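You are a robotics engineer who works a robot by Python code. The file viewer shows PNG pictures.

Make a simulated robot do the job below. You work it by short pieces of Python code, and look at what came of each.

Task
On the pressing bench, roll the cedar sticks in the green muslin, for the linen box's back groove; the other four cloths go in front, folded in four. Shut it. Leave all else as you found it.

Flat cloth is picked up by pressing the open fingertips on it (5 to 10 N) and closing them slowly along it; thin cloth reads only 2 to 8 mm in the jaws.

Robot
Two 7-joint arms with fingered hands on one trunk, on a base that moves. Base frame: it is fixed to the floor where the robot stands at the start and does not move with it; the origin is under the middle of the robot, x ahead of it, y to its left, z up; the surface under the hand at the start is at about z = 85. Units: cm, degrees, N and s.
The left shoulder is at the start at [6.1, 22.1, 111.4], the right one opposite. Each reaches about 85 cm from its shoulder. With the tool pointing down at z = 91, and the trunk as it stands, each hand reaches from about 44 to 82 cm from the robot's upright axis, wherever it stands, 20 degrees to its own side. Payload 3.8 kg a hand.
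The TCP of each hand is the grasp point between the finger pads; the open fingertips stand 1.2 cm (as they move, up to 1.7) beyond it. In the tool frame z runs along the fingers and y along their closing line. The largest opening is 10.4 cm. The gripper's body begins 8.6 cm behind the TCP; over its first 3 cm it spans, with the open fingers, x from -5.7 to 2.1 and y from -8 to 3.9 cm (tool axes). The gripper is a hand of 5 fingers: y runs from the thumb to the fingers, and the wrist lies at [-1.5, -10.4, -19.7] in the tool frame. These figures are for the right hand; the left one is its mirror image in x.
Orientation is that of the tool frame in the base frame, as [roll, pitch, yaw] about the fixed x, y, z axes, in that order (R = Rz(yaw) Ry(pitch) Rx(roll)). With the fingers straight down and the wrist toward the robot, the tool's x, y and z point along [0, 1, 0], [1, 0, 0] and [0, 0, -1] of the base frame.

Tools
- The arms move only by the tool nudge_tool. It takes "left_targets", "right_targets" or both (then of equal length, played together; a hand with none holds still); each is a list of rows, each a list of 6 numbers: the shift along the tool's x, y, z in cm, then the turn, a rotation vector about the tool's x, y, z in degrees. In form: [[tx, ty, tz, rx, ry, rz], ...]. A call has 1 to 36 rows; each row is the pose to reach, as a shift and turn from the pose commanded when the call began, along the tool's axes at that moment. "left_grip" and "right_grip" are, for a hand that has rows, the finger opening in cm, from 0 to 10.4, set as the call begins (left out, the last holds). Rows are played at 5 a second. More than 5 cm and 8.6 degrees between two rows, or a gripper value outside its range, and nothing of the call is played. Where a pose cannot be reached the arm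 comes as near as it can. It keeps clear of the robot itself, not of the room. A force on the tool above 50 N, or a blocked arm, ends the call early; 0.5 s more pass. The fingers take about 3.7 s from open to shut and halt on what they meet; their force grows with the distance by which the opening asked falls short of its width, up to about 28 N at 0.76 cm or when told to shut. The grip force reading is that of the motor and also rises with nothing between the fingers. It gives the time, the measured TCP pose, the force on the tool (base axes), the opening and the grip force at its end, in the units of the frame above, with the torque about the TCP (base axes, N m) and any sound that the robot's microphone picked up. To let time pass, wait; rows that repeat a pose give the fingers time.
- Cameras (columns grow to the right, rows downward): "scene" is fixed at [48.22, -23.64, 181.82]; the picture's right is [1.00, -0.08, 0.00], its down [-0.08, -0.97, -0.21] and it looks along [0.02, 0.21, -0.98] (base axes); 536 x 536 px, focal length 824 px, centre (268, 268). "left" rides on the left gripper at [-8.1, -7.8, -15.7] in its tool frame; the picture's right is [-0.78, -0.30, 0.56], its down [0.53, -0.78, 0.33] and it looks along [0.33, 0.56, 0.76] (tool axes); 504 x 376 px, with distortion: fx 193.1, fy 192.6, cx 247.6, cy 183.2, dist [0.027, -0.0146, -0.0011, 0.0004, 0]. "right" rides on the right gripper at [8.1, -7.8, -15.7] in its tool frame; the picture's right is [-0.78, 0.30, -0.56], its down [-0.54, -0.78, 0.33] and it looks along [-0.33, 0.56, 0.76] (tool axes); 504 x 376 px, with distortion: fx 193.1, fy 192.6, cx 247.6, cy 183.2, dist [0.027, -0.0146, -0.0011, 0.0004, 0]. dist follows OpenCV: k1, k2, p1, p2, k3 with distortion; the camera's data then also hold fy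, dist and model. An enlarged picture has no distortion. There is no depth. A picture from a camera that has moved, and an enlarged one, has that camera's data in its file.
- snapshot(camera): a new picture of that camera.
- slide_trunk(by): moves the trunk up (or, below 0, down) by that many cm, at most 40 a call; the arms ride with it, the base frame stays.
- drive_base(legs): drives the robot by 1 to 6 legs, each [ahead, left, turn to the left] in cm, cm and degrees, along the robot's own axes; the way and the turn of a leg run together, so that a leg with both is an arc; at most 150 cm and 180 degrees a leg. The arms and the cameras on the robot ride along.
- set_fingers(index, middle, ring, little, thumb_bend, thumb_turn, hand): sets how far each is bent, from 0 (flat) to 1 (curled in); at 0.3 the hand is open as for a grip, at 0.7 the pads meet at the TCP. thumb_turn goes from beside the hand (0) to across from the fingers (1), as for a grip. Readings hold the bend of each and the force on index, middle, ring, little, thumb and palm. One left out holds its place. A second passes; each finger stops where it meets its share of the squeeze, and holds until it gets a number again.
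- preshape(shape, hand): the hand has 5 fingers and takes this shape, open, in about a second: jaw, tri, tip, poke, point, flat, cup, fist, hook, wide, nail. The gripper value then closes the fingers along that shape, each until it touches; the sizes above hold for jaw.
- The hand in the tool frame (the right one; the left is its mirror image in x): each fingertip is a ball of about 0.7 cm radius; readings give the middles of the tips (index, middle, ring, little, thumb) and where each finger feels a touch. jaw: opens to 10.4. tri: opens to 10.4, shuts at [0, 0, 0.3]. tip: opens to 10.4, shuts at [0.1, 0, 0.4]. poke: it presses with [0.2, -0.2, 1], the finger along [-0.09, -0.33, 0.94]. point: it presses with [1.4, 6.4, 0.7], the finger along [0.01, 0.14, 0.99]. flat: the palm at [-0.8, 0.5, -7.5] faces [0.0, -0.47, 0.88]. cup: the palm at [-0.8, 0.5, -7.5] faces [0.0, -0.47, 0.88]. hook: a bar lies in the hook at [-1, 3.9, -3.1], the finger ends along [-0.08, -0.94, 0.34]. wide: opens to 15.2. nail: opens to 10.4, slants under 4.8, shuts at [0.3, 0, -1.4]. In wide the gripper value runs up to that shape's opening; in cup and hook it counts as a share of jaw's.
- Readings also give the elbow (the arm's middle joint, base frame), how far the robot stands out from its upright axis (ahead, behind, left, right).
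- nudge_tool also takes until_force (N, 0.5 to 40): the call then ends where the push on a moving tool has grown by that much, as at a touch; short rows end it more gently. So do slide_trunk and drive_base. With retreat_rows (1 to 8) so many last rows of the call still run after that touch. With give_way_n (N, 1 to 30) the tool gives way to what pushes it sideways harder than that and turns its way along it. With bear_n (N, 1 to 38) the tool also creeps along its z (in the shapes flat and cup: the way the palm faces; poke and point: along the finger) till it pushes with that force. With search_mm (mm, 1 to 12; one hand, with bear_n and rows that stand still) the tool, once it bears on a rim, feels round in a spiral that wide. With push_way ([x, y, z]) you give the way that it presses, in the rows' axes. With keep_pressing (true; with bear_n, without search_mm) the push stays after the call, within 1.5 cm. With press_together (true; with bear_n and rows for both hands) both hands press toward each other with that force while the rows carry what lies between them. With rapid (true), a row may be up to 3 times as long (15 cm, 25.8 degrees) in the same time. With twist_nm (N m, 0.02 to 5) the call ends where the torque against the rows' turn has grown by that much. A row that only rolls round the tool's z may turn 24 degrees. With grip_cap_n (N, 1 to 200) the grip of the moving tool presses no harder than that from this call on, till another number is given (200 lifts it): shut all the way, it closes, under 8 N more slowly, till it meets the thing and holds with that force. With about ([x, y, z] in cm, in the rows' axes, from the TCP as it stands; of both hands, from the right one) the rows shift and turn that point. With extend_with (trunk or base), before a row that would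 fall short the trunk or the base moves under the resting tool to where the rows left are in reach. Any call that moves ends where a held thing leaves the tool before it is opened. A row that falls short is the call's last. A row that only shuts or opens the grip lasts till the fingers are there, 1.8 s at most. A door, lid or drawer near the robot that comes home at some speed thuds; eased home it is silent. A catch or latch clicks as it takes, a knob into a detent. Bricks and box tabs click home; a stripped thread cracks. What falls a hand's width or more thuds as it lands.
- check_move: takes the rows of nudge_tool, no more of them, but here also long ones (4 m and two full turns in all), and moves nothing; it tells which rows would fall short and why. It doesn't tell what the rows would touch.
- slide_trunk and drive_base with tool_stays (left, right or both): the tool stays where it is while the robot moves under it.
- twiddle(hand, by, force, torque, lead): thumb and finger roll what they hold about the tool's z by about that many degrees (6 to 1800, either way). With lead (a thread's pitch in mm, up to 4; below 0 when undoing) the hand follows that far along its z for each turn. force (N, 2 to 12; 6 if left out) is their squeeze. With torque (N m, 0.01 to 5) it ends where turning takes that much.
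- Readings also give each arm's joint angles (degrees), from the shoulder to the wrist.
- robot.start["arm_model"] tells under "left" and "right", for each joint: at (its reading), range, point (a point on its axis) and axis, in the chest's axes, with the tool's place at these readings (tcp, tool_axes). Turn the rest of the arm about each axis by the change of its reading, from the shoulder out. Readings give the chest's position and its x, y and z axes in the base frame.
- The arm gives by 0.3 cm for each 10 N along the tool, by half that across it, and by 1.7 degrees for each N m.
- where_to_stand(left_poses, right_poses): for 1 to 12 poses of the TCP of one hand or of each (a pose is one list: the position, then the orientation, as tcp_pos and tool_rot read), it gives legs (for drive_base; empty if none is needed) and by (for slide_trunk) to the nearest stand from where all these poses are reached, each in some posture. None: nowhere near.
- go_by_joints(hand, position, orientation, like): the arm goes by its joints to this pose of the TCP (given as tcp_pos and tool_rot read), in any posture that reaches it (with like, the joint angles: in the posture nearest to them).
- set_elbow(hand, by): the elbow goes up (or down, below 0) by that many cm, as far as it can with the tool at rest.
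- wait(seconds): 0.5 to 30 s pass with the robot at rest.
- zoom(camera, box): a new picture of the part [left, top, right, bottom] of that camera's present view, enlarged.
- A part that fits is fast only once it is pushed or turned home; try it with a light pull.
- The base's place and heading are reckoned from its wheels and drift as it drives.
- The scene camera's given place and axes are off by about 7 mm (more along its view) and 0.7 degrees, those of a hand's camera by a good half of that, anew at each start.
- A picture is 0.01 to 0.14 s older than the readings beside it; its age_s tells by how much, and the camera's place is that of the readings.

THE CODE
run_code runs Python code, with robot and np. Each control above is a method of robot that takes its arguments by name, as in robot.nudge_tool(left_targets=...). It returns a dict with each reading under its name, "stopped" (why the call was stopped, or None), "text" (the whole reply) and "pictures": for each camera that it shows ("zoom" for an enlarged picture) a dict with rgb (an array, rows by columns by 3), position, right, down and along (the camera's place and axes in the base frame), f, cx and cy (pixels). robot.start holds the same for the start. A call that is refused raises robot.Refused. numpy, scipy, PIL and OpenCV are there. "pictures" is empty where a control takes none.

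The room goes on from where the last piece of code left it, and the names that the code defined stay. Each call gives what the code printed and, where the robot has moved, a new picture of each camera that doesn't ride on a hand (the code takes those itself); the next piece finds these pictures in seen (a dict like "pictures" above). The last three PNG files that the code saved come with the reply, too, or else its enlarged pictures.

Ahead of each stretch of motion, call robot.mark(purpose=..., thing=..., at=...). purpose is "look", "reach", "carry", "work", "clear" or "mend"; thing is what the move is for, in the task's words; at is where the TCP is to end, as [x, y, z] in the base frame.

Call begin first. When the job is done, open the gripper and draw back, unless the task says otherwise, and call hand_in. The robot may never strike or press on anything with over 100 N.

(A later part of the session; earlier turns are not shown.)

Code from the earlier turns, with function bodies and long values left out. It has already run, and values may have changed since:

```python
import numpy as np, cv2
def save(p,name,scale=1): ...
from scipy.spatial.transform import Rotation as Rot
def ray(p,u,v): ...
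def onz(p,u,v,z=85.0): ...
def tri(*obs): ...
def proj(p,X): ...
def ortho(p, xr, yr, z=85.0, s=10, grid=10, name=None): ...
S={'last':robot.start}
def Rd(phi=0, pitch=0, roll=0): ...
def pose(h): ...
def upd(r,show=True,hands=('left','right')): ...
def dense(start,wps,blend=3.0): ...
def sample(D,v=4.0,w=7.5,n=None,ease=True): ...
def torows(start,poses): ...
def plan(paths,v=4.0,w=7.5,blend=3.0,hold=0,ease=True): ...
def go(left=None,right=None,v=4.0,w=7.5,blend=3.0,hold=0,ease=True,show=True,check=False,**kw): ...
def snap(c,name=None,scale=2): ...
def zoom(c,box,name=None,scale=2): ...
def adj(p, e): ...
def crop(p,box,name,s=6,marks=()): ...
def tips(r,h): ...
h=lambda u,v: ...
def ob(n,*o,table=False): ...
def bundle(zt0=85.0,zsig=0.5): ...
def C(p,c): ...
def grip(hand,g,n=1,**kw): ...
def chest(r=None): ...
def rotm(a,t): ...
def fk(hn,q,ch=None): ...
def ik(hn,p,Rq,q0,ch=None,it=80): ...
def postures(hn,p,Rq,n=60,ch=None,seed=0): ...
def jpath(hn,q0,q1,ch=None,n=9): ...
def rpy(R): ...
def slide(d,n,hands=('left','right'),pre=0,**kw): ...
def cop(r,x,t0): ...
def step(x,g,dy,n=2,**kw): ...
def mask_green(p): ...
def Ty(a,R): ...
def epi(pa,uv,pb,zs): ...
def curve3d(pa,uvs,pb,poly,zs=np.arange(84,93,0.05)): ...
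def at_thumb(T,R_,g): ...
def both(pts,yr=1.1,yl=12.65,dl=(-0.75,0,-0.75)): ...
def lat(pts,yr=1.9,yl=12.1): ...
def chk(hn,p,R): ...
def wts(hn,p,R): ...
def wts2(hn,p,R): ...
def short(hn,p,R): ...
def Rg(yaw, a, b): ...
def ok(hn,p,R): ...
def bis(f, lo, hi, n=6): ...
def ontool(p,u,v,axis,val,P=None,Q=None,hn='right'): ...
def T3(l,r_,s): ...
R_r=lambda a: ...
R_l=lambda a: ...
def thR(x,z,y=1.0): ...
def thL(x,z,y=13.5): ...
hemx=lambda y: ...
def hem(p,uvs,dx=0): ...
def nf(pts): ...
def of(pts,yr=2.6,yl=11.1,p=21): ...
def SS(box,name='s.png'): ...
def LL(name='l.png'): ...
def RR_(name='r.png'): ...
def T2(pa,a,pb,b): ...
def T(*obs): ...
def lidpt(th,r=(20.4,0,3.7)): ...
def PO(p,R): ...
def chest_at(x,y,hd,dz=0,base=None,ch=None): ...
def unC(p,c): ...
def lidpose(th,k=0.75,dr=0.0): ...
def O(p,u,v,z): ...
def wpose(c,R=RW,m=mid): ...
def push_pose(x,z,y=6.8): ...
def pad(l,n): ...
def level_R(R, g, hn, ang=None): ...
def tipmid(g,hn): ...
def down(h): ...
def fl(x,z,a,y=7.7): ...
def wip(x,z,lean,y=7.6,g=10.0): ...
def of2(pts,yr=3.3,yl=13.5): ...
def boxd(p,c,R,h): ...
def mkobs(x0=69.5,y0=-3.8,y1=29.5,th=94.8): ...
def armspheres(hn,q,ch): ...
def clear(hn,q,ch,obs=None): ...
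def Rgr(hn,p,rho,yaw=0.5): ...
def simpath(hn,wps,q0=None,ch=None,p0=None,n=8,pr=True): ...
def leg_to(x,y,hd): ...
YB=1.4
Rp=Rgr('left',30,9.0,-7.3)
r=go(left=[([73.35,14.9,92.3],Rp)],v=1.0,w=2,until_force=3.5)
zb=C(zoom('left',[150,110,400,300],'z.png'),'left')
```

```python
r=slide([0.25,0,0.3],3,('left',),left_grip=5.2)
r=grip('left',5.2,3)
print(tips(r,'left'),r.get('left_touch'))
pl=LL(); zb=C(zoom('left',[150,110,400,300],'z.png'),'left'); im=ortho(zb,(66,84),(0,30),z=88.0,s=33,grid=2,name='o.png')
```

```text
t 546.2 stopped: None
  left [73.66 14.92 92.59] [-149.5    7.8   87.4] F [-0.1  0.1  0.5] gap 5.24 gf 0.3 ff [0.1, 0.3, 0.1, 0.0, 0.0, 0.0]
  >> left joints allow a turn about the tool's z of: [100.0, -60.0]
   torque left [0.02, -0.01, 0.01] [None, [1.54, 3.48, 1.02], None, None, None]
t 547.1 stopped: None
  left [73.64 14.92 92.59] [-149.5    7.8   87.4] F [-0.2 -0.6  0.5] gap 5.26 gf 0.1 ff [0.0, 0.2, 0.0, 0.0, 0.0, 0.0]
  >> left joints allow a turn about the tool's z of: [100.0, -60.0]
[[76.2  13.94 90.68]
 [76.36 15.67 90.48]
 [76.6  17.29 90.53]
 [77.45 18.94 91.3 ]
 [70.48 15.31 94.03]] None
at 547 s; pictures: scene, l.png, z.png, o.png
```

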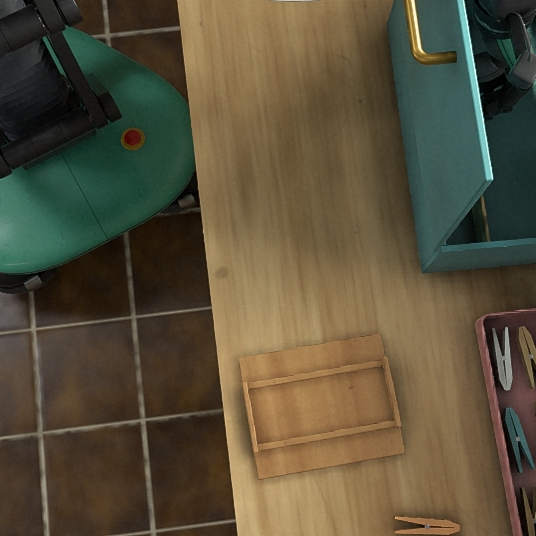

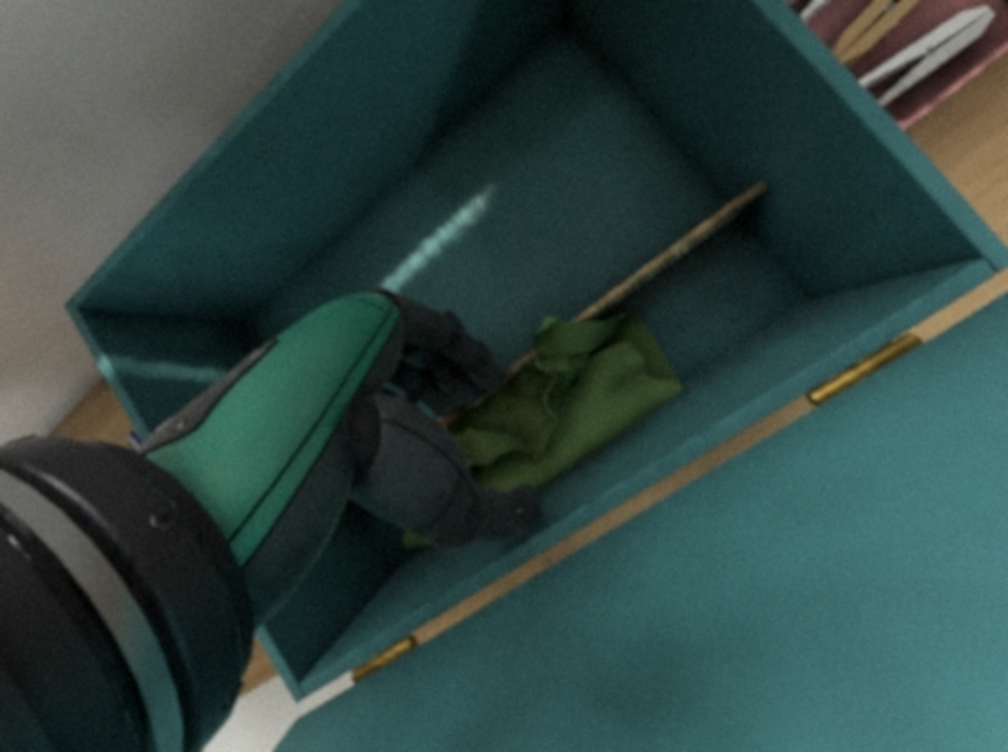

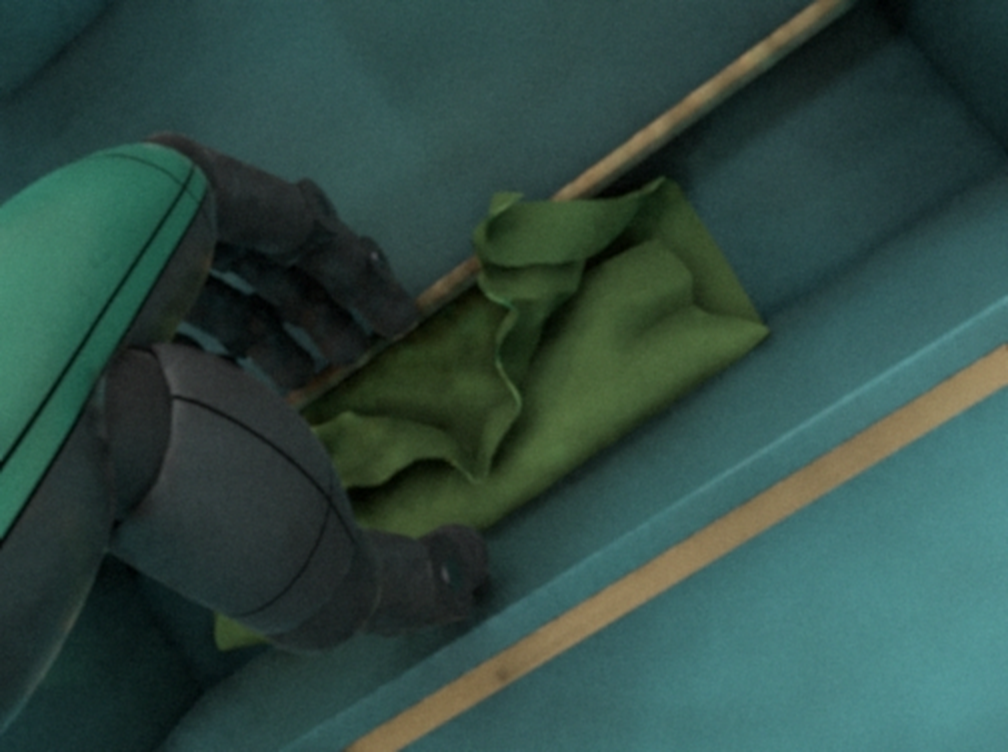

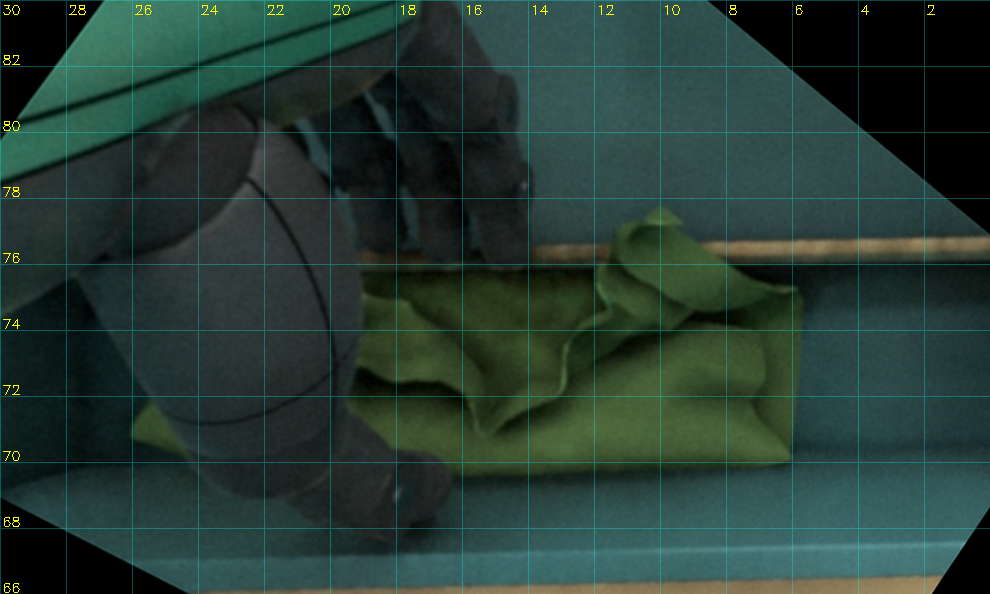

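```python
Rb=Rgr('left',27,8,0)
T0=[79.3,10.6,92.2]
P0=at_thumb(T0,Rb,5.2); print(P0)
robot.mark(purpose='reach',thing='flap of the muslin roll',at=list(map(float,P0)))
simpath('left',[([77,14,94.3],Rgr('left',29,9,-4)),(P0,Rb),(at_thumb([79,10.6,90.5],Rb,5.2),Rb),(at_thumb([72.3,10.6,90.4],Rgr('left',31,8,0),5.2),Rgr('left',31,8,0))])
r=go(left=[([74.6,14.8,94.0],Rgr('left',30,9,-6)),([80,12,94],Rgr('left',28,8,-2)),(P0,Rb)],v=2.0,blend=2,until_force=5)
print(r['left_joint angles'],r['left_elbow'],clear('left',np.array(r['left_joint angles']),chest())); print(tips(r,'left'))
pl=LL(); zb=C(zoom('left',[130,170,380,360],'z.png'),'left'); im=ortho(pl,(66,84),(0,31),z=88.0,s=32,grid=2,name='o.png')
```

```text
[82.45 10.64 90.93]
[77.  14.  94.3] [ 100.   64. -119.   68.   97.  -60.   70.] 0.01 [ 63.  46. 127.] (2.2, 'fore', 'lid')
[82.4 10.6 90.9] [  87.   46. -115.   35.  108.  -59.   57.] 0.0 [ 60.  37. 123.] (-0.9, 'fore', 'lid')
[82.1 10.6 89.2] [  84.   45. -115.   34.  109.  -57.   57.] 0.0 [ 60.  37. 122.] (-1.4, 'fore', 'lid')
[75.4 10.6 88.9] [  91.   54. -119.   58.  103.  -56.   72.] 0.01 [ 62.  41. 124.] (-1.0, 'fore', 'lid')
t 552.2 stopped: None
  left [82.43 10.7  90.89] [-152.8    7.2   93.5] F [ 0.1 -0.3  0.2] gap 5.26 gf 0.0 ff [0.1, 0.0, 0.1, 0.1, 0.1, 0.0]
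  >> left joints allow a turn about the tool's z of: [60.0, -10.0]
  >> the left forearm leant on something, up to 6 N
[86.0, 46.8, -112.8, 35.5, 105.9, -59.4, 57.3] [60.1, 37.6, 122.69] (-0.7, 'fore', 'lid')
[[85.19 10.04 89.13]
 [85.16 11.78 88.94]
 [85.21 13.42 89.02]
 [85.82 15.14 89.86]
 [79.17 10.71 92.15]]
at 552 s; pictures: scene, l.png, z.png, o.png
```

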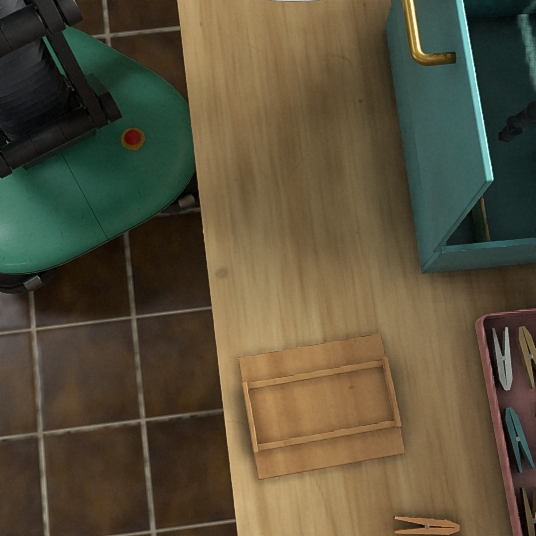

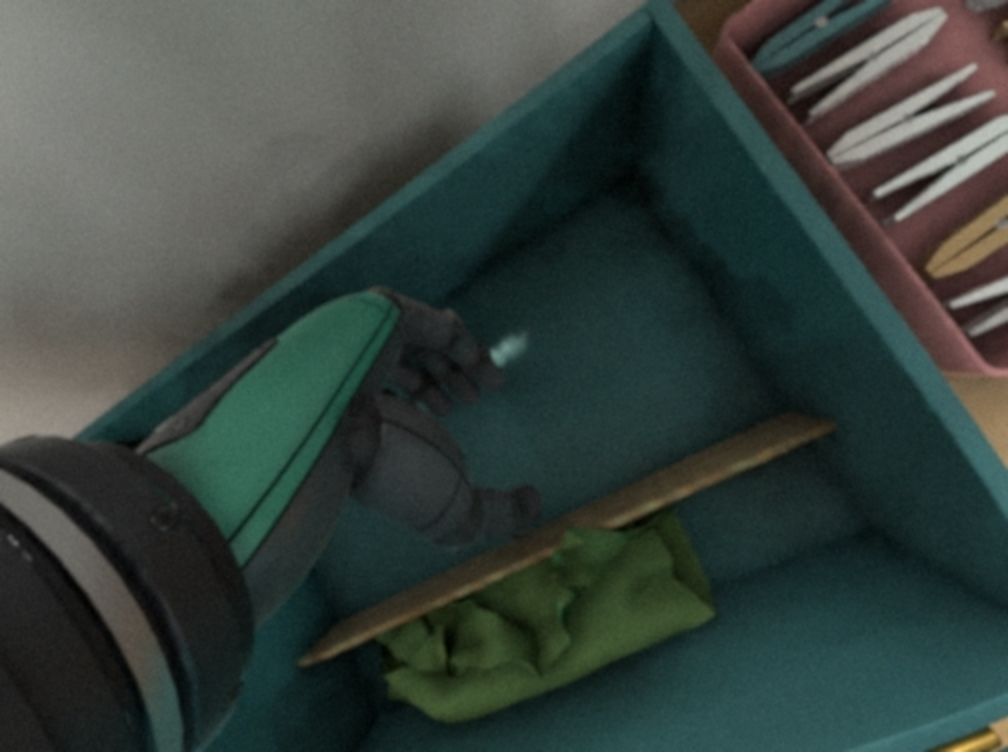

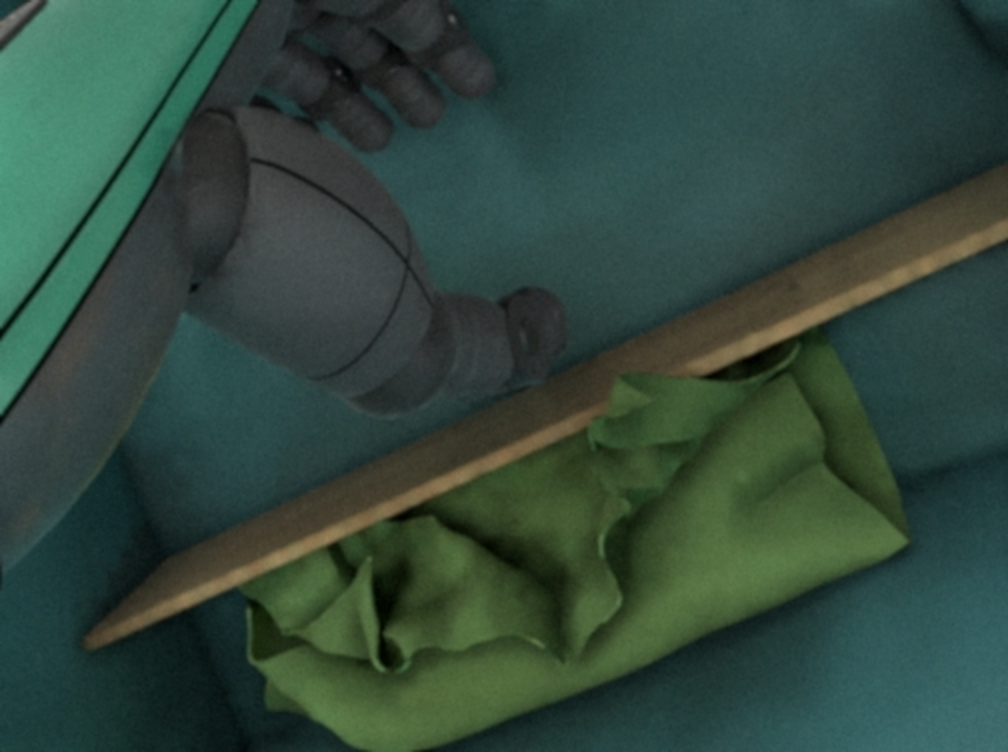

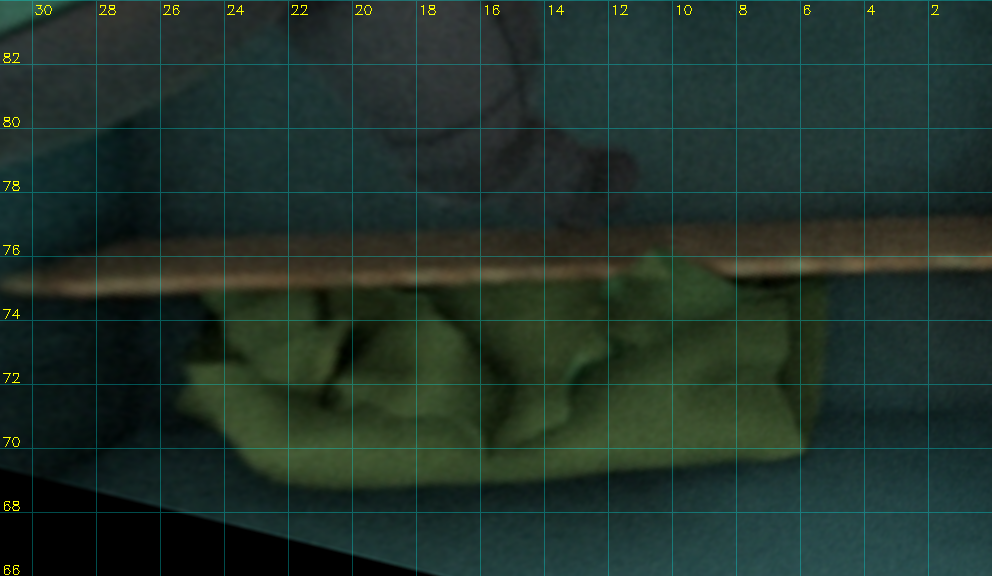

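```python
ps=SS([370,0,536,290],'s.png')
for p,rho,g in ((28,22,4.0),(30,28,4.0),(34,28,3.5)):
    Rb=Rgr('left',p,rho,0); print('--',p,rho,g)
    simpath('left',[(at_thumb([79,10.8,92],Rgr('left',(27+p)/2,(8+rho)/2,0),g),Rgr('left',(27+p)/2,(8+rho)/2,0)),(at_thumb([78.3,10.6,90.7],Rb,g),Rb),(at_thumb([75,10.4,90.5],Rb,g),Rb),(at_thumb([72.5,10.4,90.0],Rb,g),Rb)])
    P=at_thumb([72.5,10.4,90.0],Rb,g); print(P+Rb.apply([[-0.6,g/2+.75,.35],[1.1,g/2+.75,.4],[2.75,g/2+.8,0],[4.25,g/2+.9,-1.5]]))
```

```text
-- 28 22 4.0
[81.6 10.9 91. ] [  88.   55. -113.   49.  104.  -53.   66.] 0.01 [ 62.  42. 124.] (1.5, 'fore', 'lid')
[80.9 10.7 89.6] [  86.   59. -113.   56.  104.  -45.   71.] 0.01 [ 62.  44. 123.] (2.4, 'fore', 'lid')
[77.6 10.5 89.4] [  90.   63. -116.   67.   97.  -43.   81.] 0.0 [ 62.  45. 124.] (1.4, 'fore', 'lid')
[75.1 10.5 88.9] [  91.   64. -118.   73.   91.  -42.   89.] 0.0 [ 63.  46. 124.] (0.1, 'fore', 'lid')
[[77.47  9.82 87.56]
 [77.15 11.38 86.96]
 [77.07 13.06 86.72]
 [77.55 15.01 87.4 ]]
-- 30 28 4.0
[81.6 10.9 90.9] [  87.   57. -112.   51.  105.  -51.   66.] 0.01 [ 62.  42. 124.] (2.3, 'fore', 'lid')
[80.8 10.7 89.5] [  85.   62. -111.   58.  107.  -40.   72.] 0.01 [ 62.  45. 123.] (3.4, 'fore', 'lid')
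[77.5 10.5 89.3] [  88.   65. -115.   69.   99.  -38.   83.] 0.01 [ 63.  47. 124.] (1.9, 'fore', 'lid')
[75.  10.5 88.8] [  89.   67. -117.   75.   93.  -37.   90.] 0.0 [ 63.  48. 124.] (0.6, 'fore', 'lid')
[[77.41  9.85 87.44]
 [76.99 11.32 86.71]
 [76.82 12.97 86.32]
 [77.22 15.   86.81]]
-- 34 28 3.5
[81.3 10.9 91. ] [  87.   56. -111.   48.  108.  -52.   64.] 0.01 [ 62.  42. 123.] (2.2, 'fore', 'lid')
[80.5 10.7 89.5] [  82.   61. -109.   54.  113.  -44.   67.] 0.01 [ 62.  45. 122.] (3.6, 'fore', 'lid')
[77.2 10.5 89.3] [  85.   65. -112.   65.  106.  -41.   77.] 0.01 [ 62.  46. 123.] (2.4, 'fore', 'lid')
[74.7 10.5 88.8] [  87.   66. -114.   72.  100.  -39.   84.] 0.0 [ 63.  47. 124.] (1.1, 'fore', 'lid')
[[76.8   9.85 87.38]
 [76.33 11.32 86.69]
 [76.14 12.97 86.31]
 [76.57 15.   86.77]]
at 552 s; pictures: s.png
```

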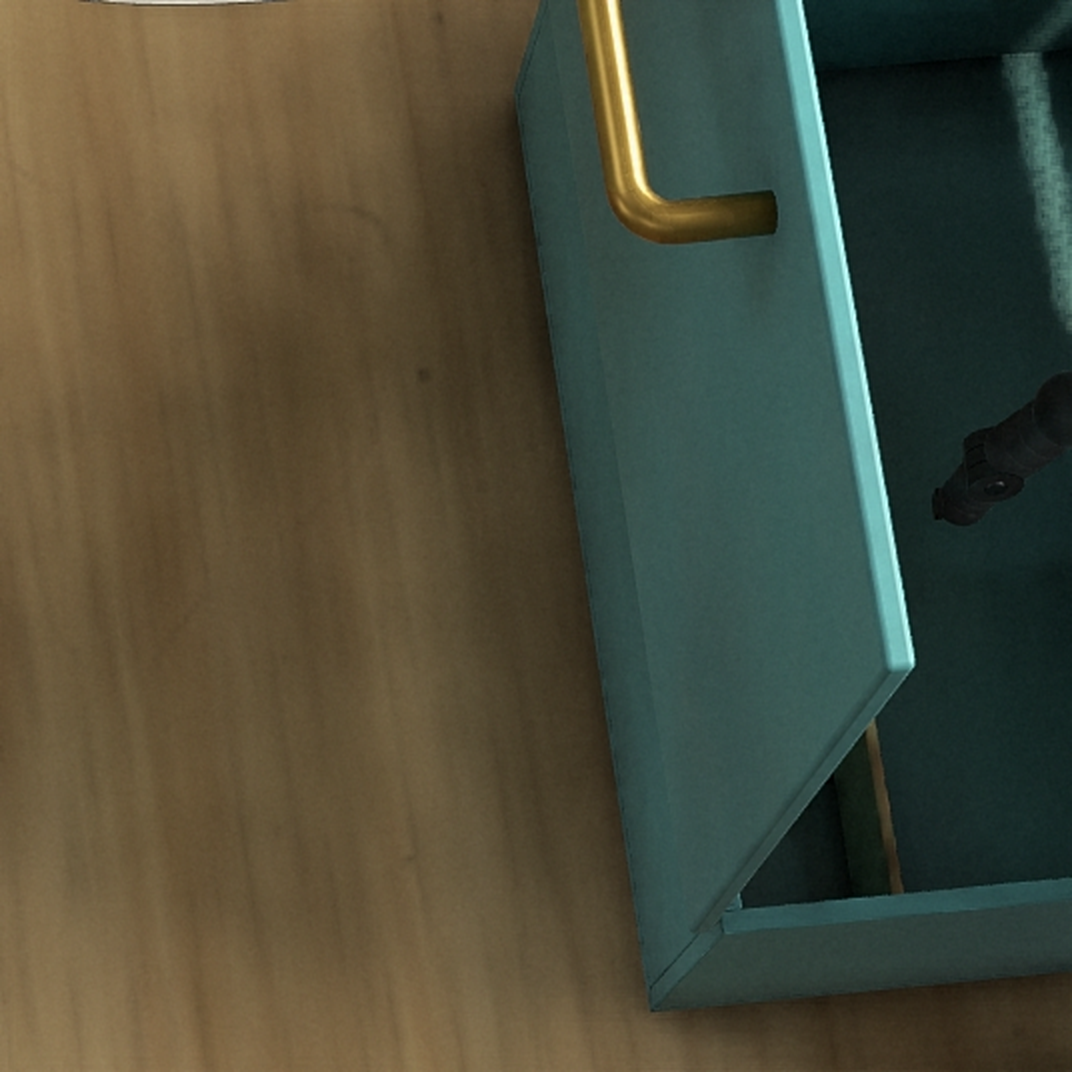

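```python
def safe(hn,wps,mn=0.5,skip=0,n=6):
    from scipy.spatial.transform import Slerp
    q=np.array(S['last'][hn+'_joint angles'],float); P,R=pose(hn); ch=chest(); out=[]
    for p1,R1 in wps:
        sl=Slerp([0,1],Rot.concatenate([R,R1]))
        for t in np.linspace(0,1,n+1)[1:]:
            q,e=ik(hn,np.array(P)*(1-t)+np.array(p1)*t,sl(t),q,ch); out.append((clear(hn,q,ch),e))
        P,R=np.array(p1,float),R1
    w=min(o[0] for o in out[skip:]); print('worst',w,'err',round(max(o[1] for o in out),2)); return w[0]>=mn and max(o[1] for o in out)<0.3
g=4.6; Rb=Rgr('left',29,23,0); Rb2=Rgr('left',32,23,0)
way=[(at_thumb([79.2,10.4,91.8],Rgr('left',28,18,0),g),Rgr('left',28,18,0)),(at_thumb([78.7,9.7,90.3],Rb,g),Rb),(at_thumb([77.0,9.7,90.65],Rb,g),Rb),(at_thumb([75.2,9.7,90.6],Rb2,g),Rb2),(at_thumb([73.3,9.8,90.1],Rb2,g),Rb2)]
if safe('left',way,0.4,4):
    robot.mark(purpose='work',thing='flap of the muslin roll',at=list(map(float,way[-1][0])))
    r=go(left=way,v=1.2,w=4,blend=0.8,left_grip=g,until_force=4)
    print(r['left_joint angles'],r['left_elbow'],clear('left',np.array(r['left_joint angles']),chest())); print(tips(r,'left'))
    pl=LL(); zb=C(zoom('left',[150,150,400,340],'z.png'),'left')
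```

```text
worst (1.0, 'fore', 'lid') err 0.02
t 556.1 stopped: None
  left [76.    9.78 88.79] [-146.    19.6  102.7] F [ 0.1 -0.1  0.5] gap 4.54 gf 0.1 ff [0.0, 0.0, 0.0, 0.0, 0.0, 0.0]
  >> left joints allow a turn about the tool's z of: [30.0, -40.0]
[88.2, 62.0, -115.4, 66.3, 101.1, -42.9, 80.3] [62.28, 44.99, 123.79] (0.9, 'fore', 'lid')
[[78.5   9.11 87.09]
 [78.06 10.61 86.57]
 [78.11 12.33 86.18]
 [78.44 14.19 86.65]
 [73.21  9.63 90.21]]
at 556 s; pictures: scene, l.png, z.png
```

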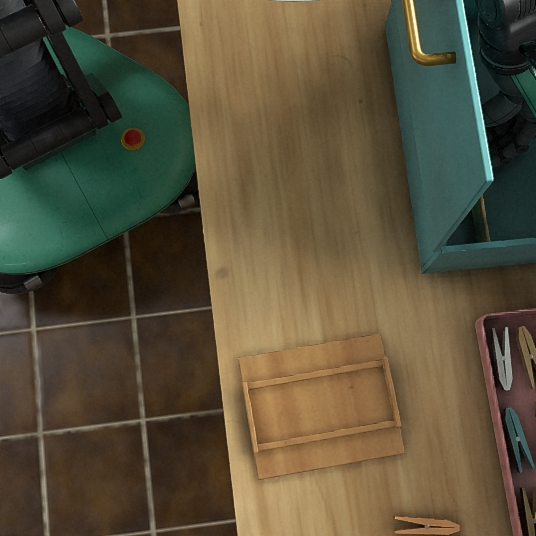

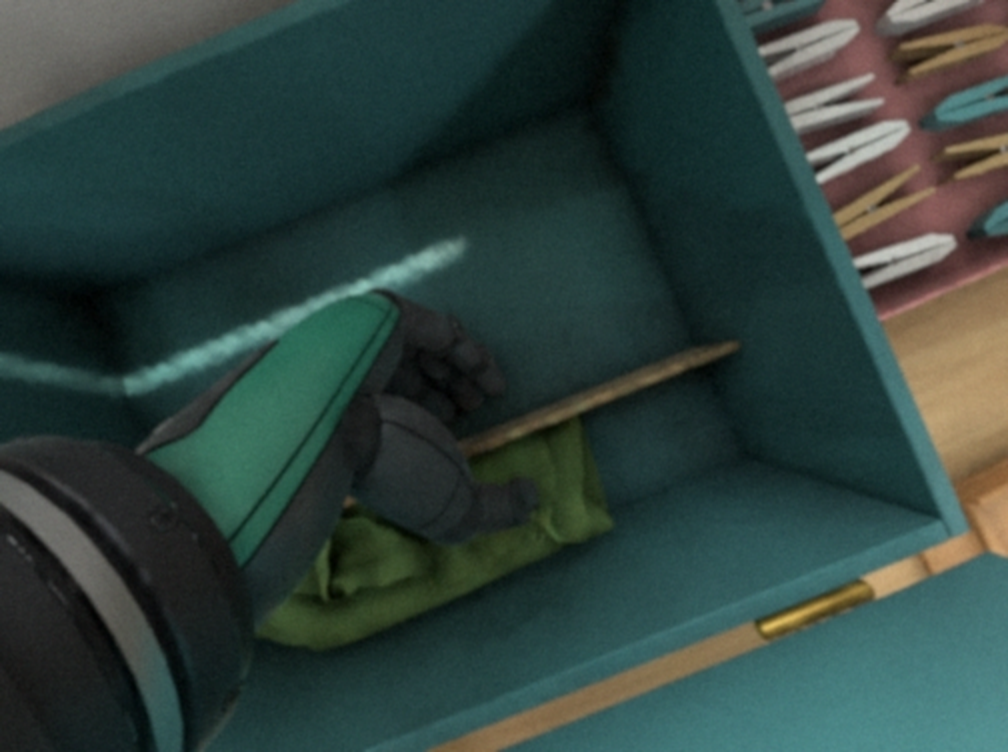

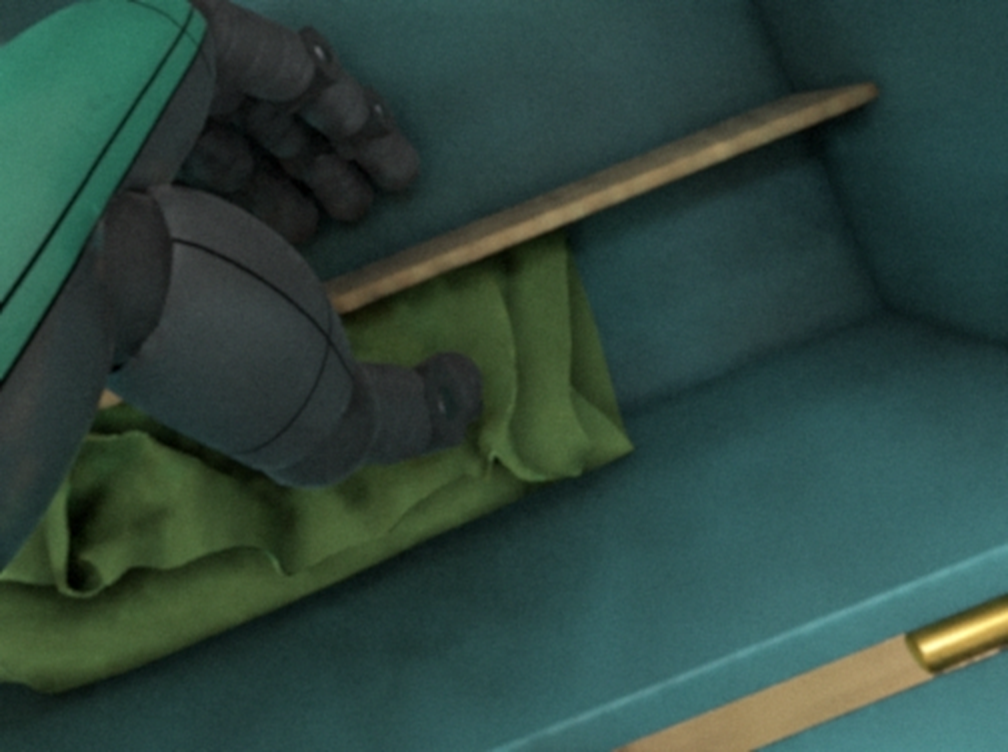

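```python
way=[([77.3,10.8,91.5],Rgr('left',32,23,0)),([80,16,96.5],Rgr('left',27,17,0)),([81,23,101],Rgr('left',18,10,0))]
way2=[([80,36,102],Rgr('left',8,5,0)),([78,46,100],Rgr('left',0,0,0))]
if safe('left',way+way2,0.6):
    robot.mark(purpose='clear',thing='muslin roll',at=[78,46,100])
    r=go(left=way,v=2.5,blend=2)
    print(r['left_joint angles'],r['left_elbow'])
    pl_roll=LL(); zb=C(zoom('left',[220,160,480,360],'z.png'),'left')
    if safe('left',way2,0.6):
        r=go(left=way2,blend=4); print(r['left_joint angles'],r['left_elbow'])
        pl_b0=LL('l2.png')
```

```text
worst (1.2, 'fore', 'lid') err 0.03
t 558.3 stopped: None
  left [ 81.05  23.02 101.03] [-161.6    9.2   93.1] F [ 0.3 -0.5  0. ] gap 4.54 gf 0.1 ff [0.0, 0.0, 0.0, 0.1, 0.0, 0.0]
  >> left joints allow a turn about the tool's z of: [120.0, -80.0]
[110.1, 85.6, -114.7, 88.1, 75.9, -68.8, 75.8] [61.71, 56.7, 126.51]
worst (3.4, 'cam', 'lid') err 0.0
t 560.3 stopped: None
  left [ 77.91  45.96 100.02] [179.9   0.2  90.1] F [-0.1 -0.3  0.2] gap 4.54 gf 0.0 ff [0.0, 0.0, 0.1, 0.1, 0.1, 0.0]
  >> left joints allow a turn about the tool's z of: [210.0, -110.0]
[106.2, 131.3, -108.4, 123.5, 44.9, -70.6, 65.3] [47.99, 74.09, 121.18]
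at 560 s; pictures: scene, l.png, z.png, l2.png
```

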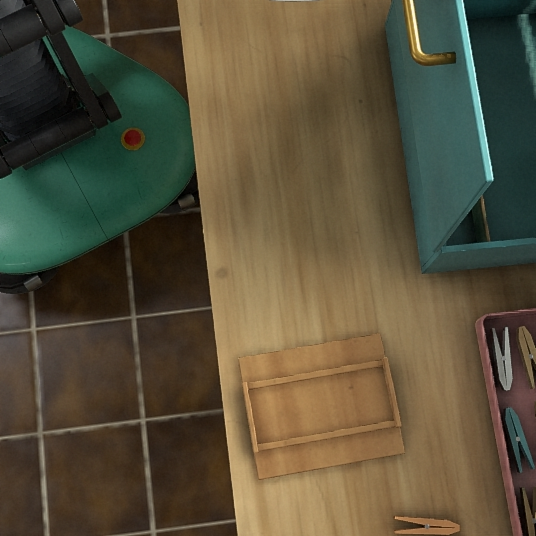

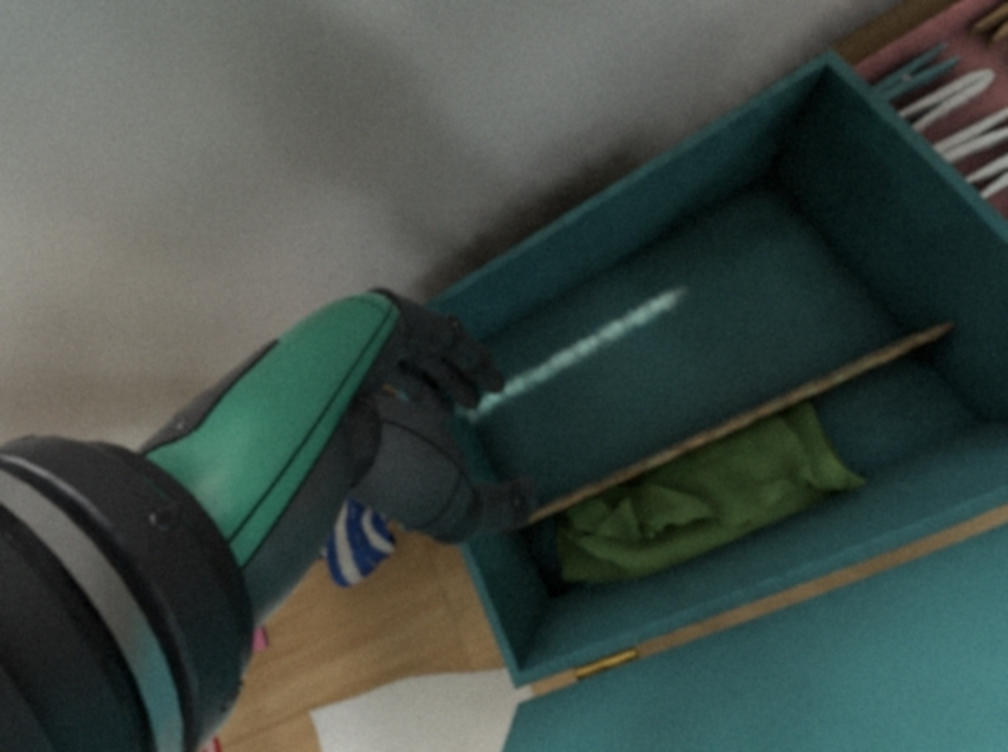

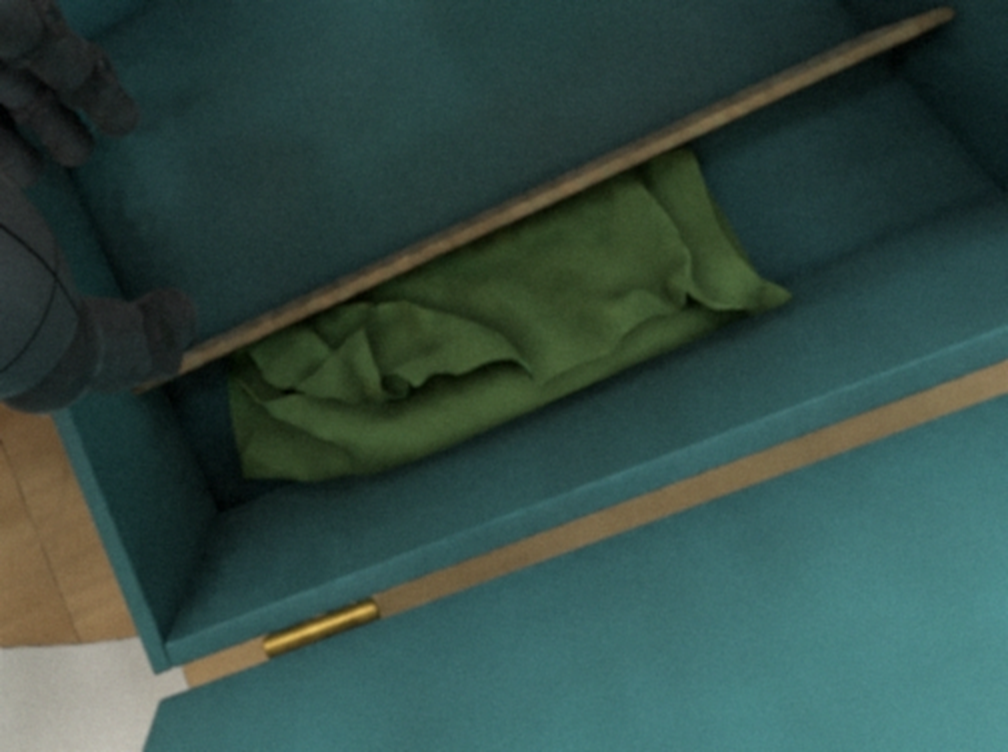

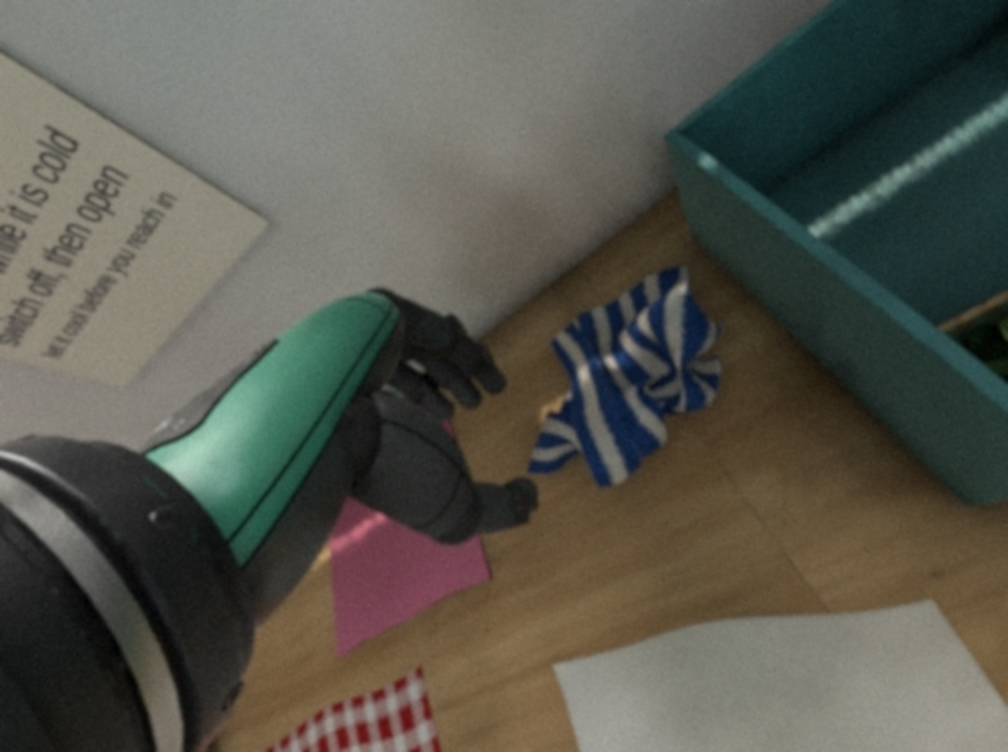

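```python
zbl=C(zoom('left',[250,120,380,255],'z.png'),'left')
im=ortho(pl_b0,(40,98),(25,85),z=85.0,s=16,grid=5,name='o.png')
im=ortho(zbl,(72,96),(28,58),z=85.6,s=33,grid=2,name='o2.png')
```

```text
at 560 s; pictures: z.png, o.png, o2.png
```

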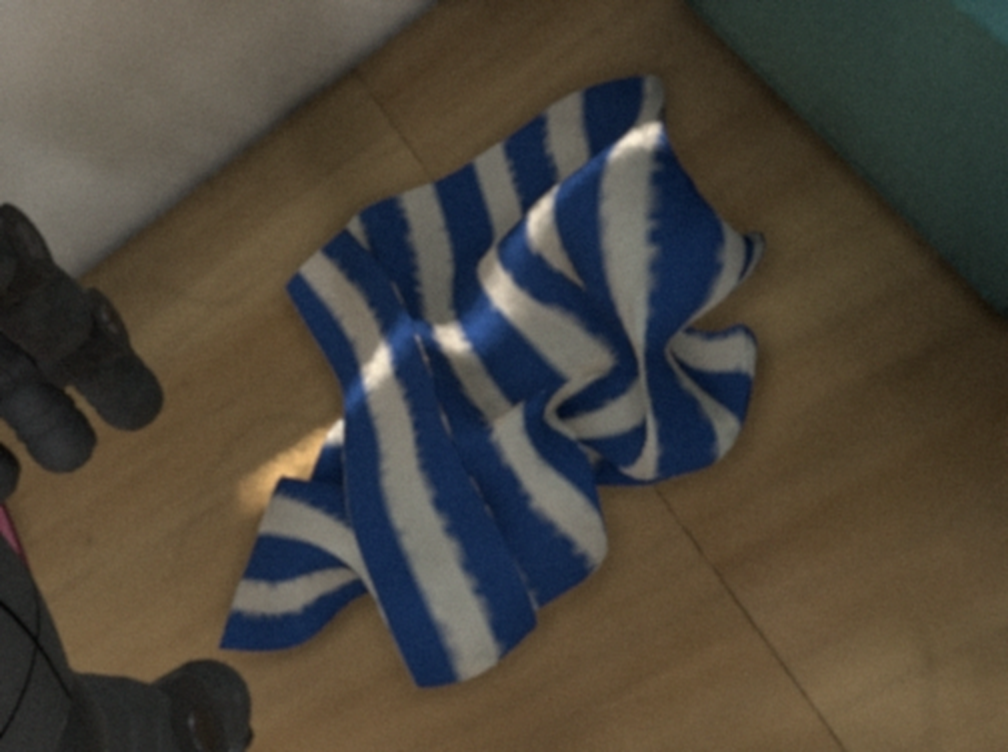

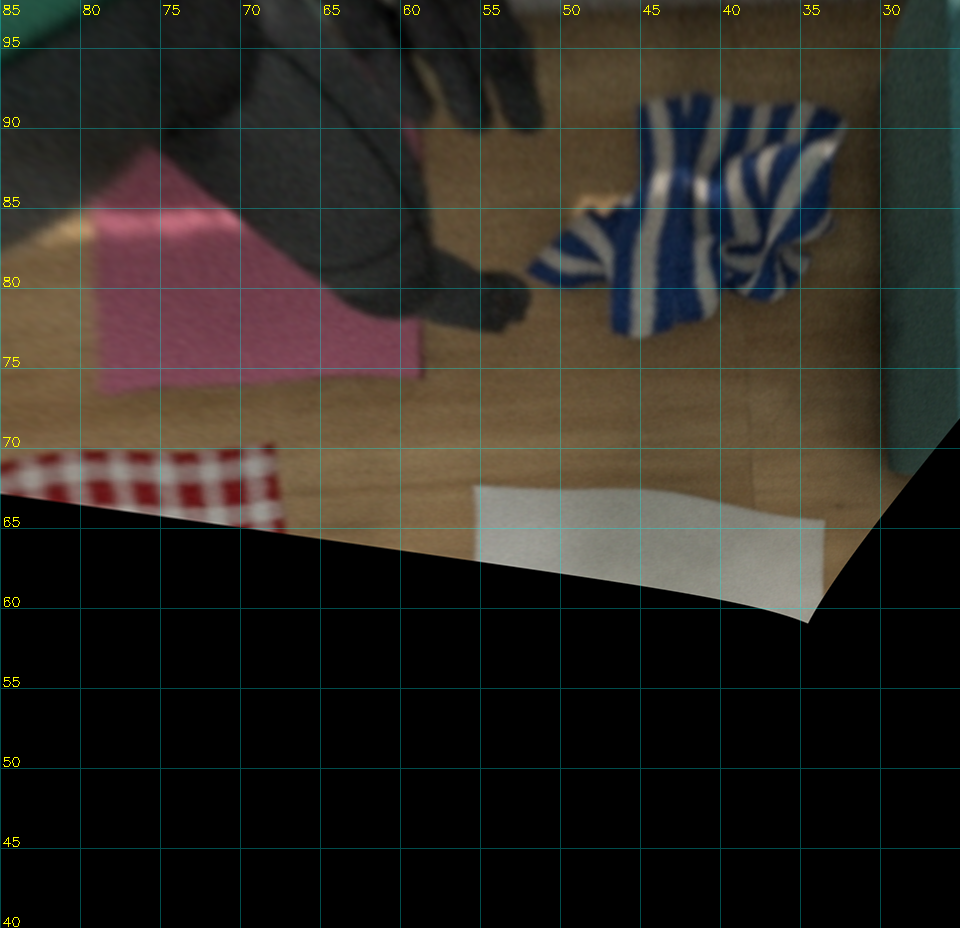

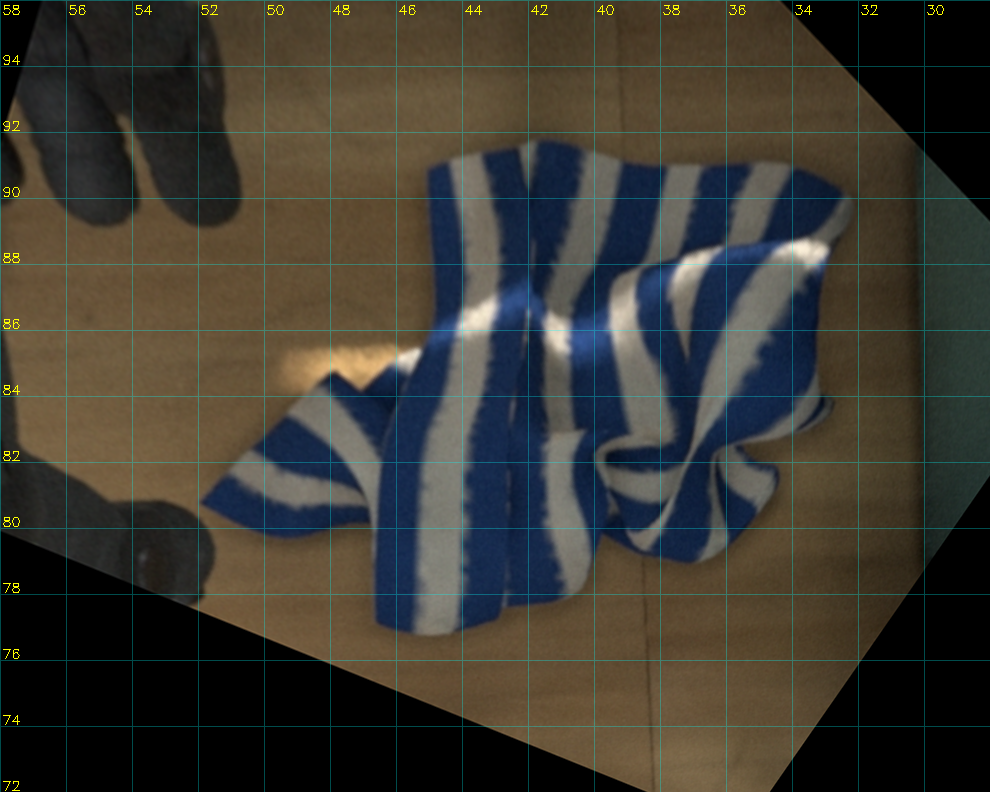

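```python
way=[([70.5,48,100],Rgr('left',4,0,0))]
if safe('left',way,1.0):
    robot.mark(purpose='reach',thing='white cloth',at=[49,53,87])
    r=go(left=way)
    lg=leg_to(2.5,46,2.5); print(lg)
    r=upd(robot.drive_base(legs=[lg],tool_stays='left'))
    print(r['robot x, y, heading'],r['left_joint angles'],r['left_elbow'],r['right_joint angles'],r['chest position'],r['trunk travel left (down, up)'])
    pl=LL(); pr=RR_()
```

```text
worst (6.2, 'cam', 'lid') err 0.02
t 561.6 stopped: None
  left [70.54 47.96 99.95] [-176.    -0.2   90.1] F [-0.3 -0.7  0.4] gap 4.54 gf 0.0 ff [0.0, 0.0, 0.2, 0.0, 0.0, 0.0]
  >> left joints allow a turn about the tool's z of: [230.0, -100.0]
[-11.403460056175755, -1.6066622569999265, 67.7]
t 571.7 stopped: None
  left [70.33 49.3  99.91] [-175.8   -0.3   91.3] F [ 0.3 -0.5  0.2] gap 4.54 gf 0.0 ff [0.0, 0.0, 0.0, 0.0, 0.1, 0.0]
  right [ 49.57  23.33 103.9 ] [139.9  -0.5 148.7] F [-0.1  0.4  0.2] gap 1.68 gf 0.0 ff [0.0, 0.0, 0.0, 0.0, 0.0, 0.1]
[2.46, 45.94, 4.1] [89.9, -4.0, -101.0, 31.9, 76.7, -55.9, 41.0] [32.09, 65.21, 124.4] [-0.4, 35.5, 17.1, 106.9, 102.5, -67.0, -59.8] [0.45, 45.96, 126.37] [-33.4, 12.2]
at 572 s; pictures: scene, l.png, r.png
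```

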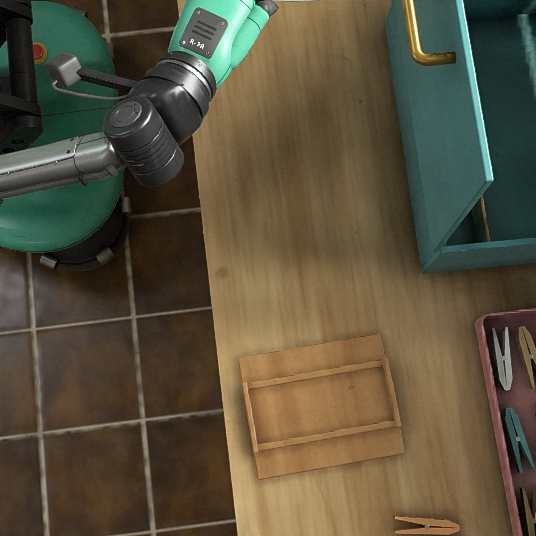

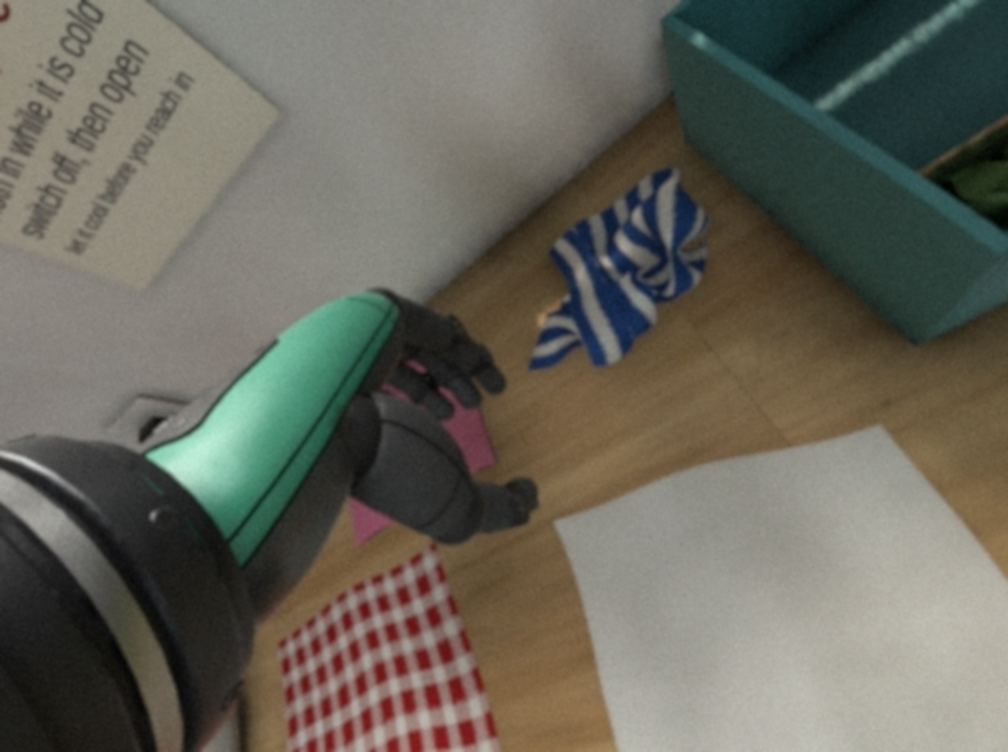

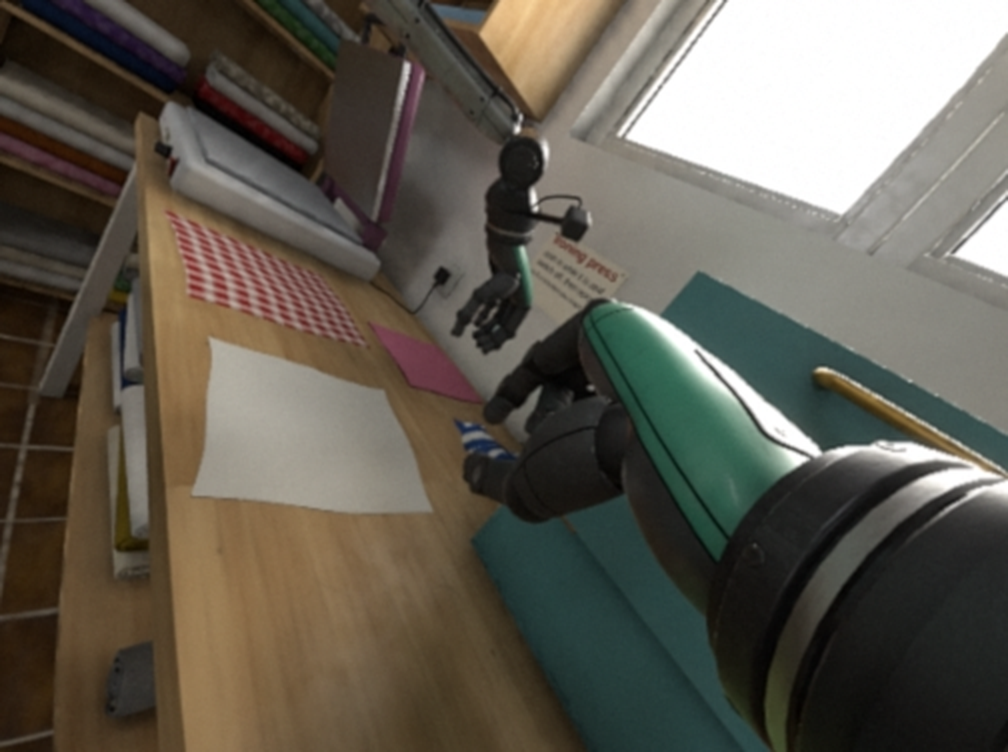

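```python
zr=C(zoom('right',[50,140,230,290],'z.png'),'right')
print('L far-right',O(pl,880,425,84.9),'far-left',O(pl,555,522,84.9),'box',O(pl,917,345,84.8))
print('R', [O(pr,*uv,85.2) for uv in ((192,494),(209,338),(384,389),(431,512))],'box',O(pr,473,541,85.1))
print(T((pl,880,425),(pr,431,512)),T((pl,555,522),(pr,384,389)))
print('edge',[O(pr,*uv,85.1) for uv in ((183,740),(170,560),(160,400),(150,250))])
im=ortho(pr,(36,76),(20,100),z=85.15,s=13,grid=5,name='o.png')
```

```text
L far-right [65.28 33.14 84.9 ] far-left [67.43 54.8  84.9 ] box [68.48 28.95 84.8 ]
R [array([44.46, 35.9 , 85.2 ]), array([46.72, 56.86, 85.2 ]), array([68.88, 55.38, 85.2 ]), array([65.99, 33.38, 85.2 ])] box [70.2  29.42 85.1 ]
(array([65.36, 33.18, 85.59]), [0.17, 0.17]) (array([67.44, 54.02, 86.22]), [0.25, 0.25])
edge [array([43.55, 21.61, 85.1 ]), array([43.22, 31.01, 85.1 ]), array([42.66, 45.62, 85.1 ]), array([41.54, 73.68, 85.1 ])]
at 572 s; pictures: z.png, o.png
```

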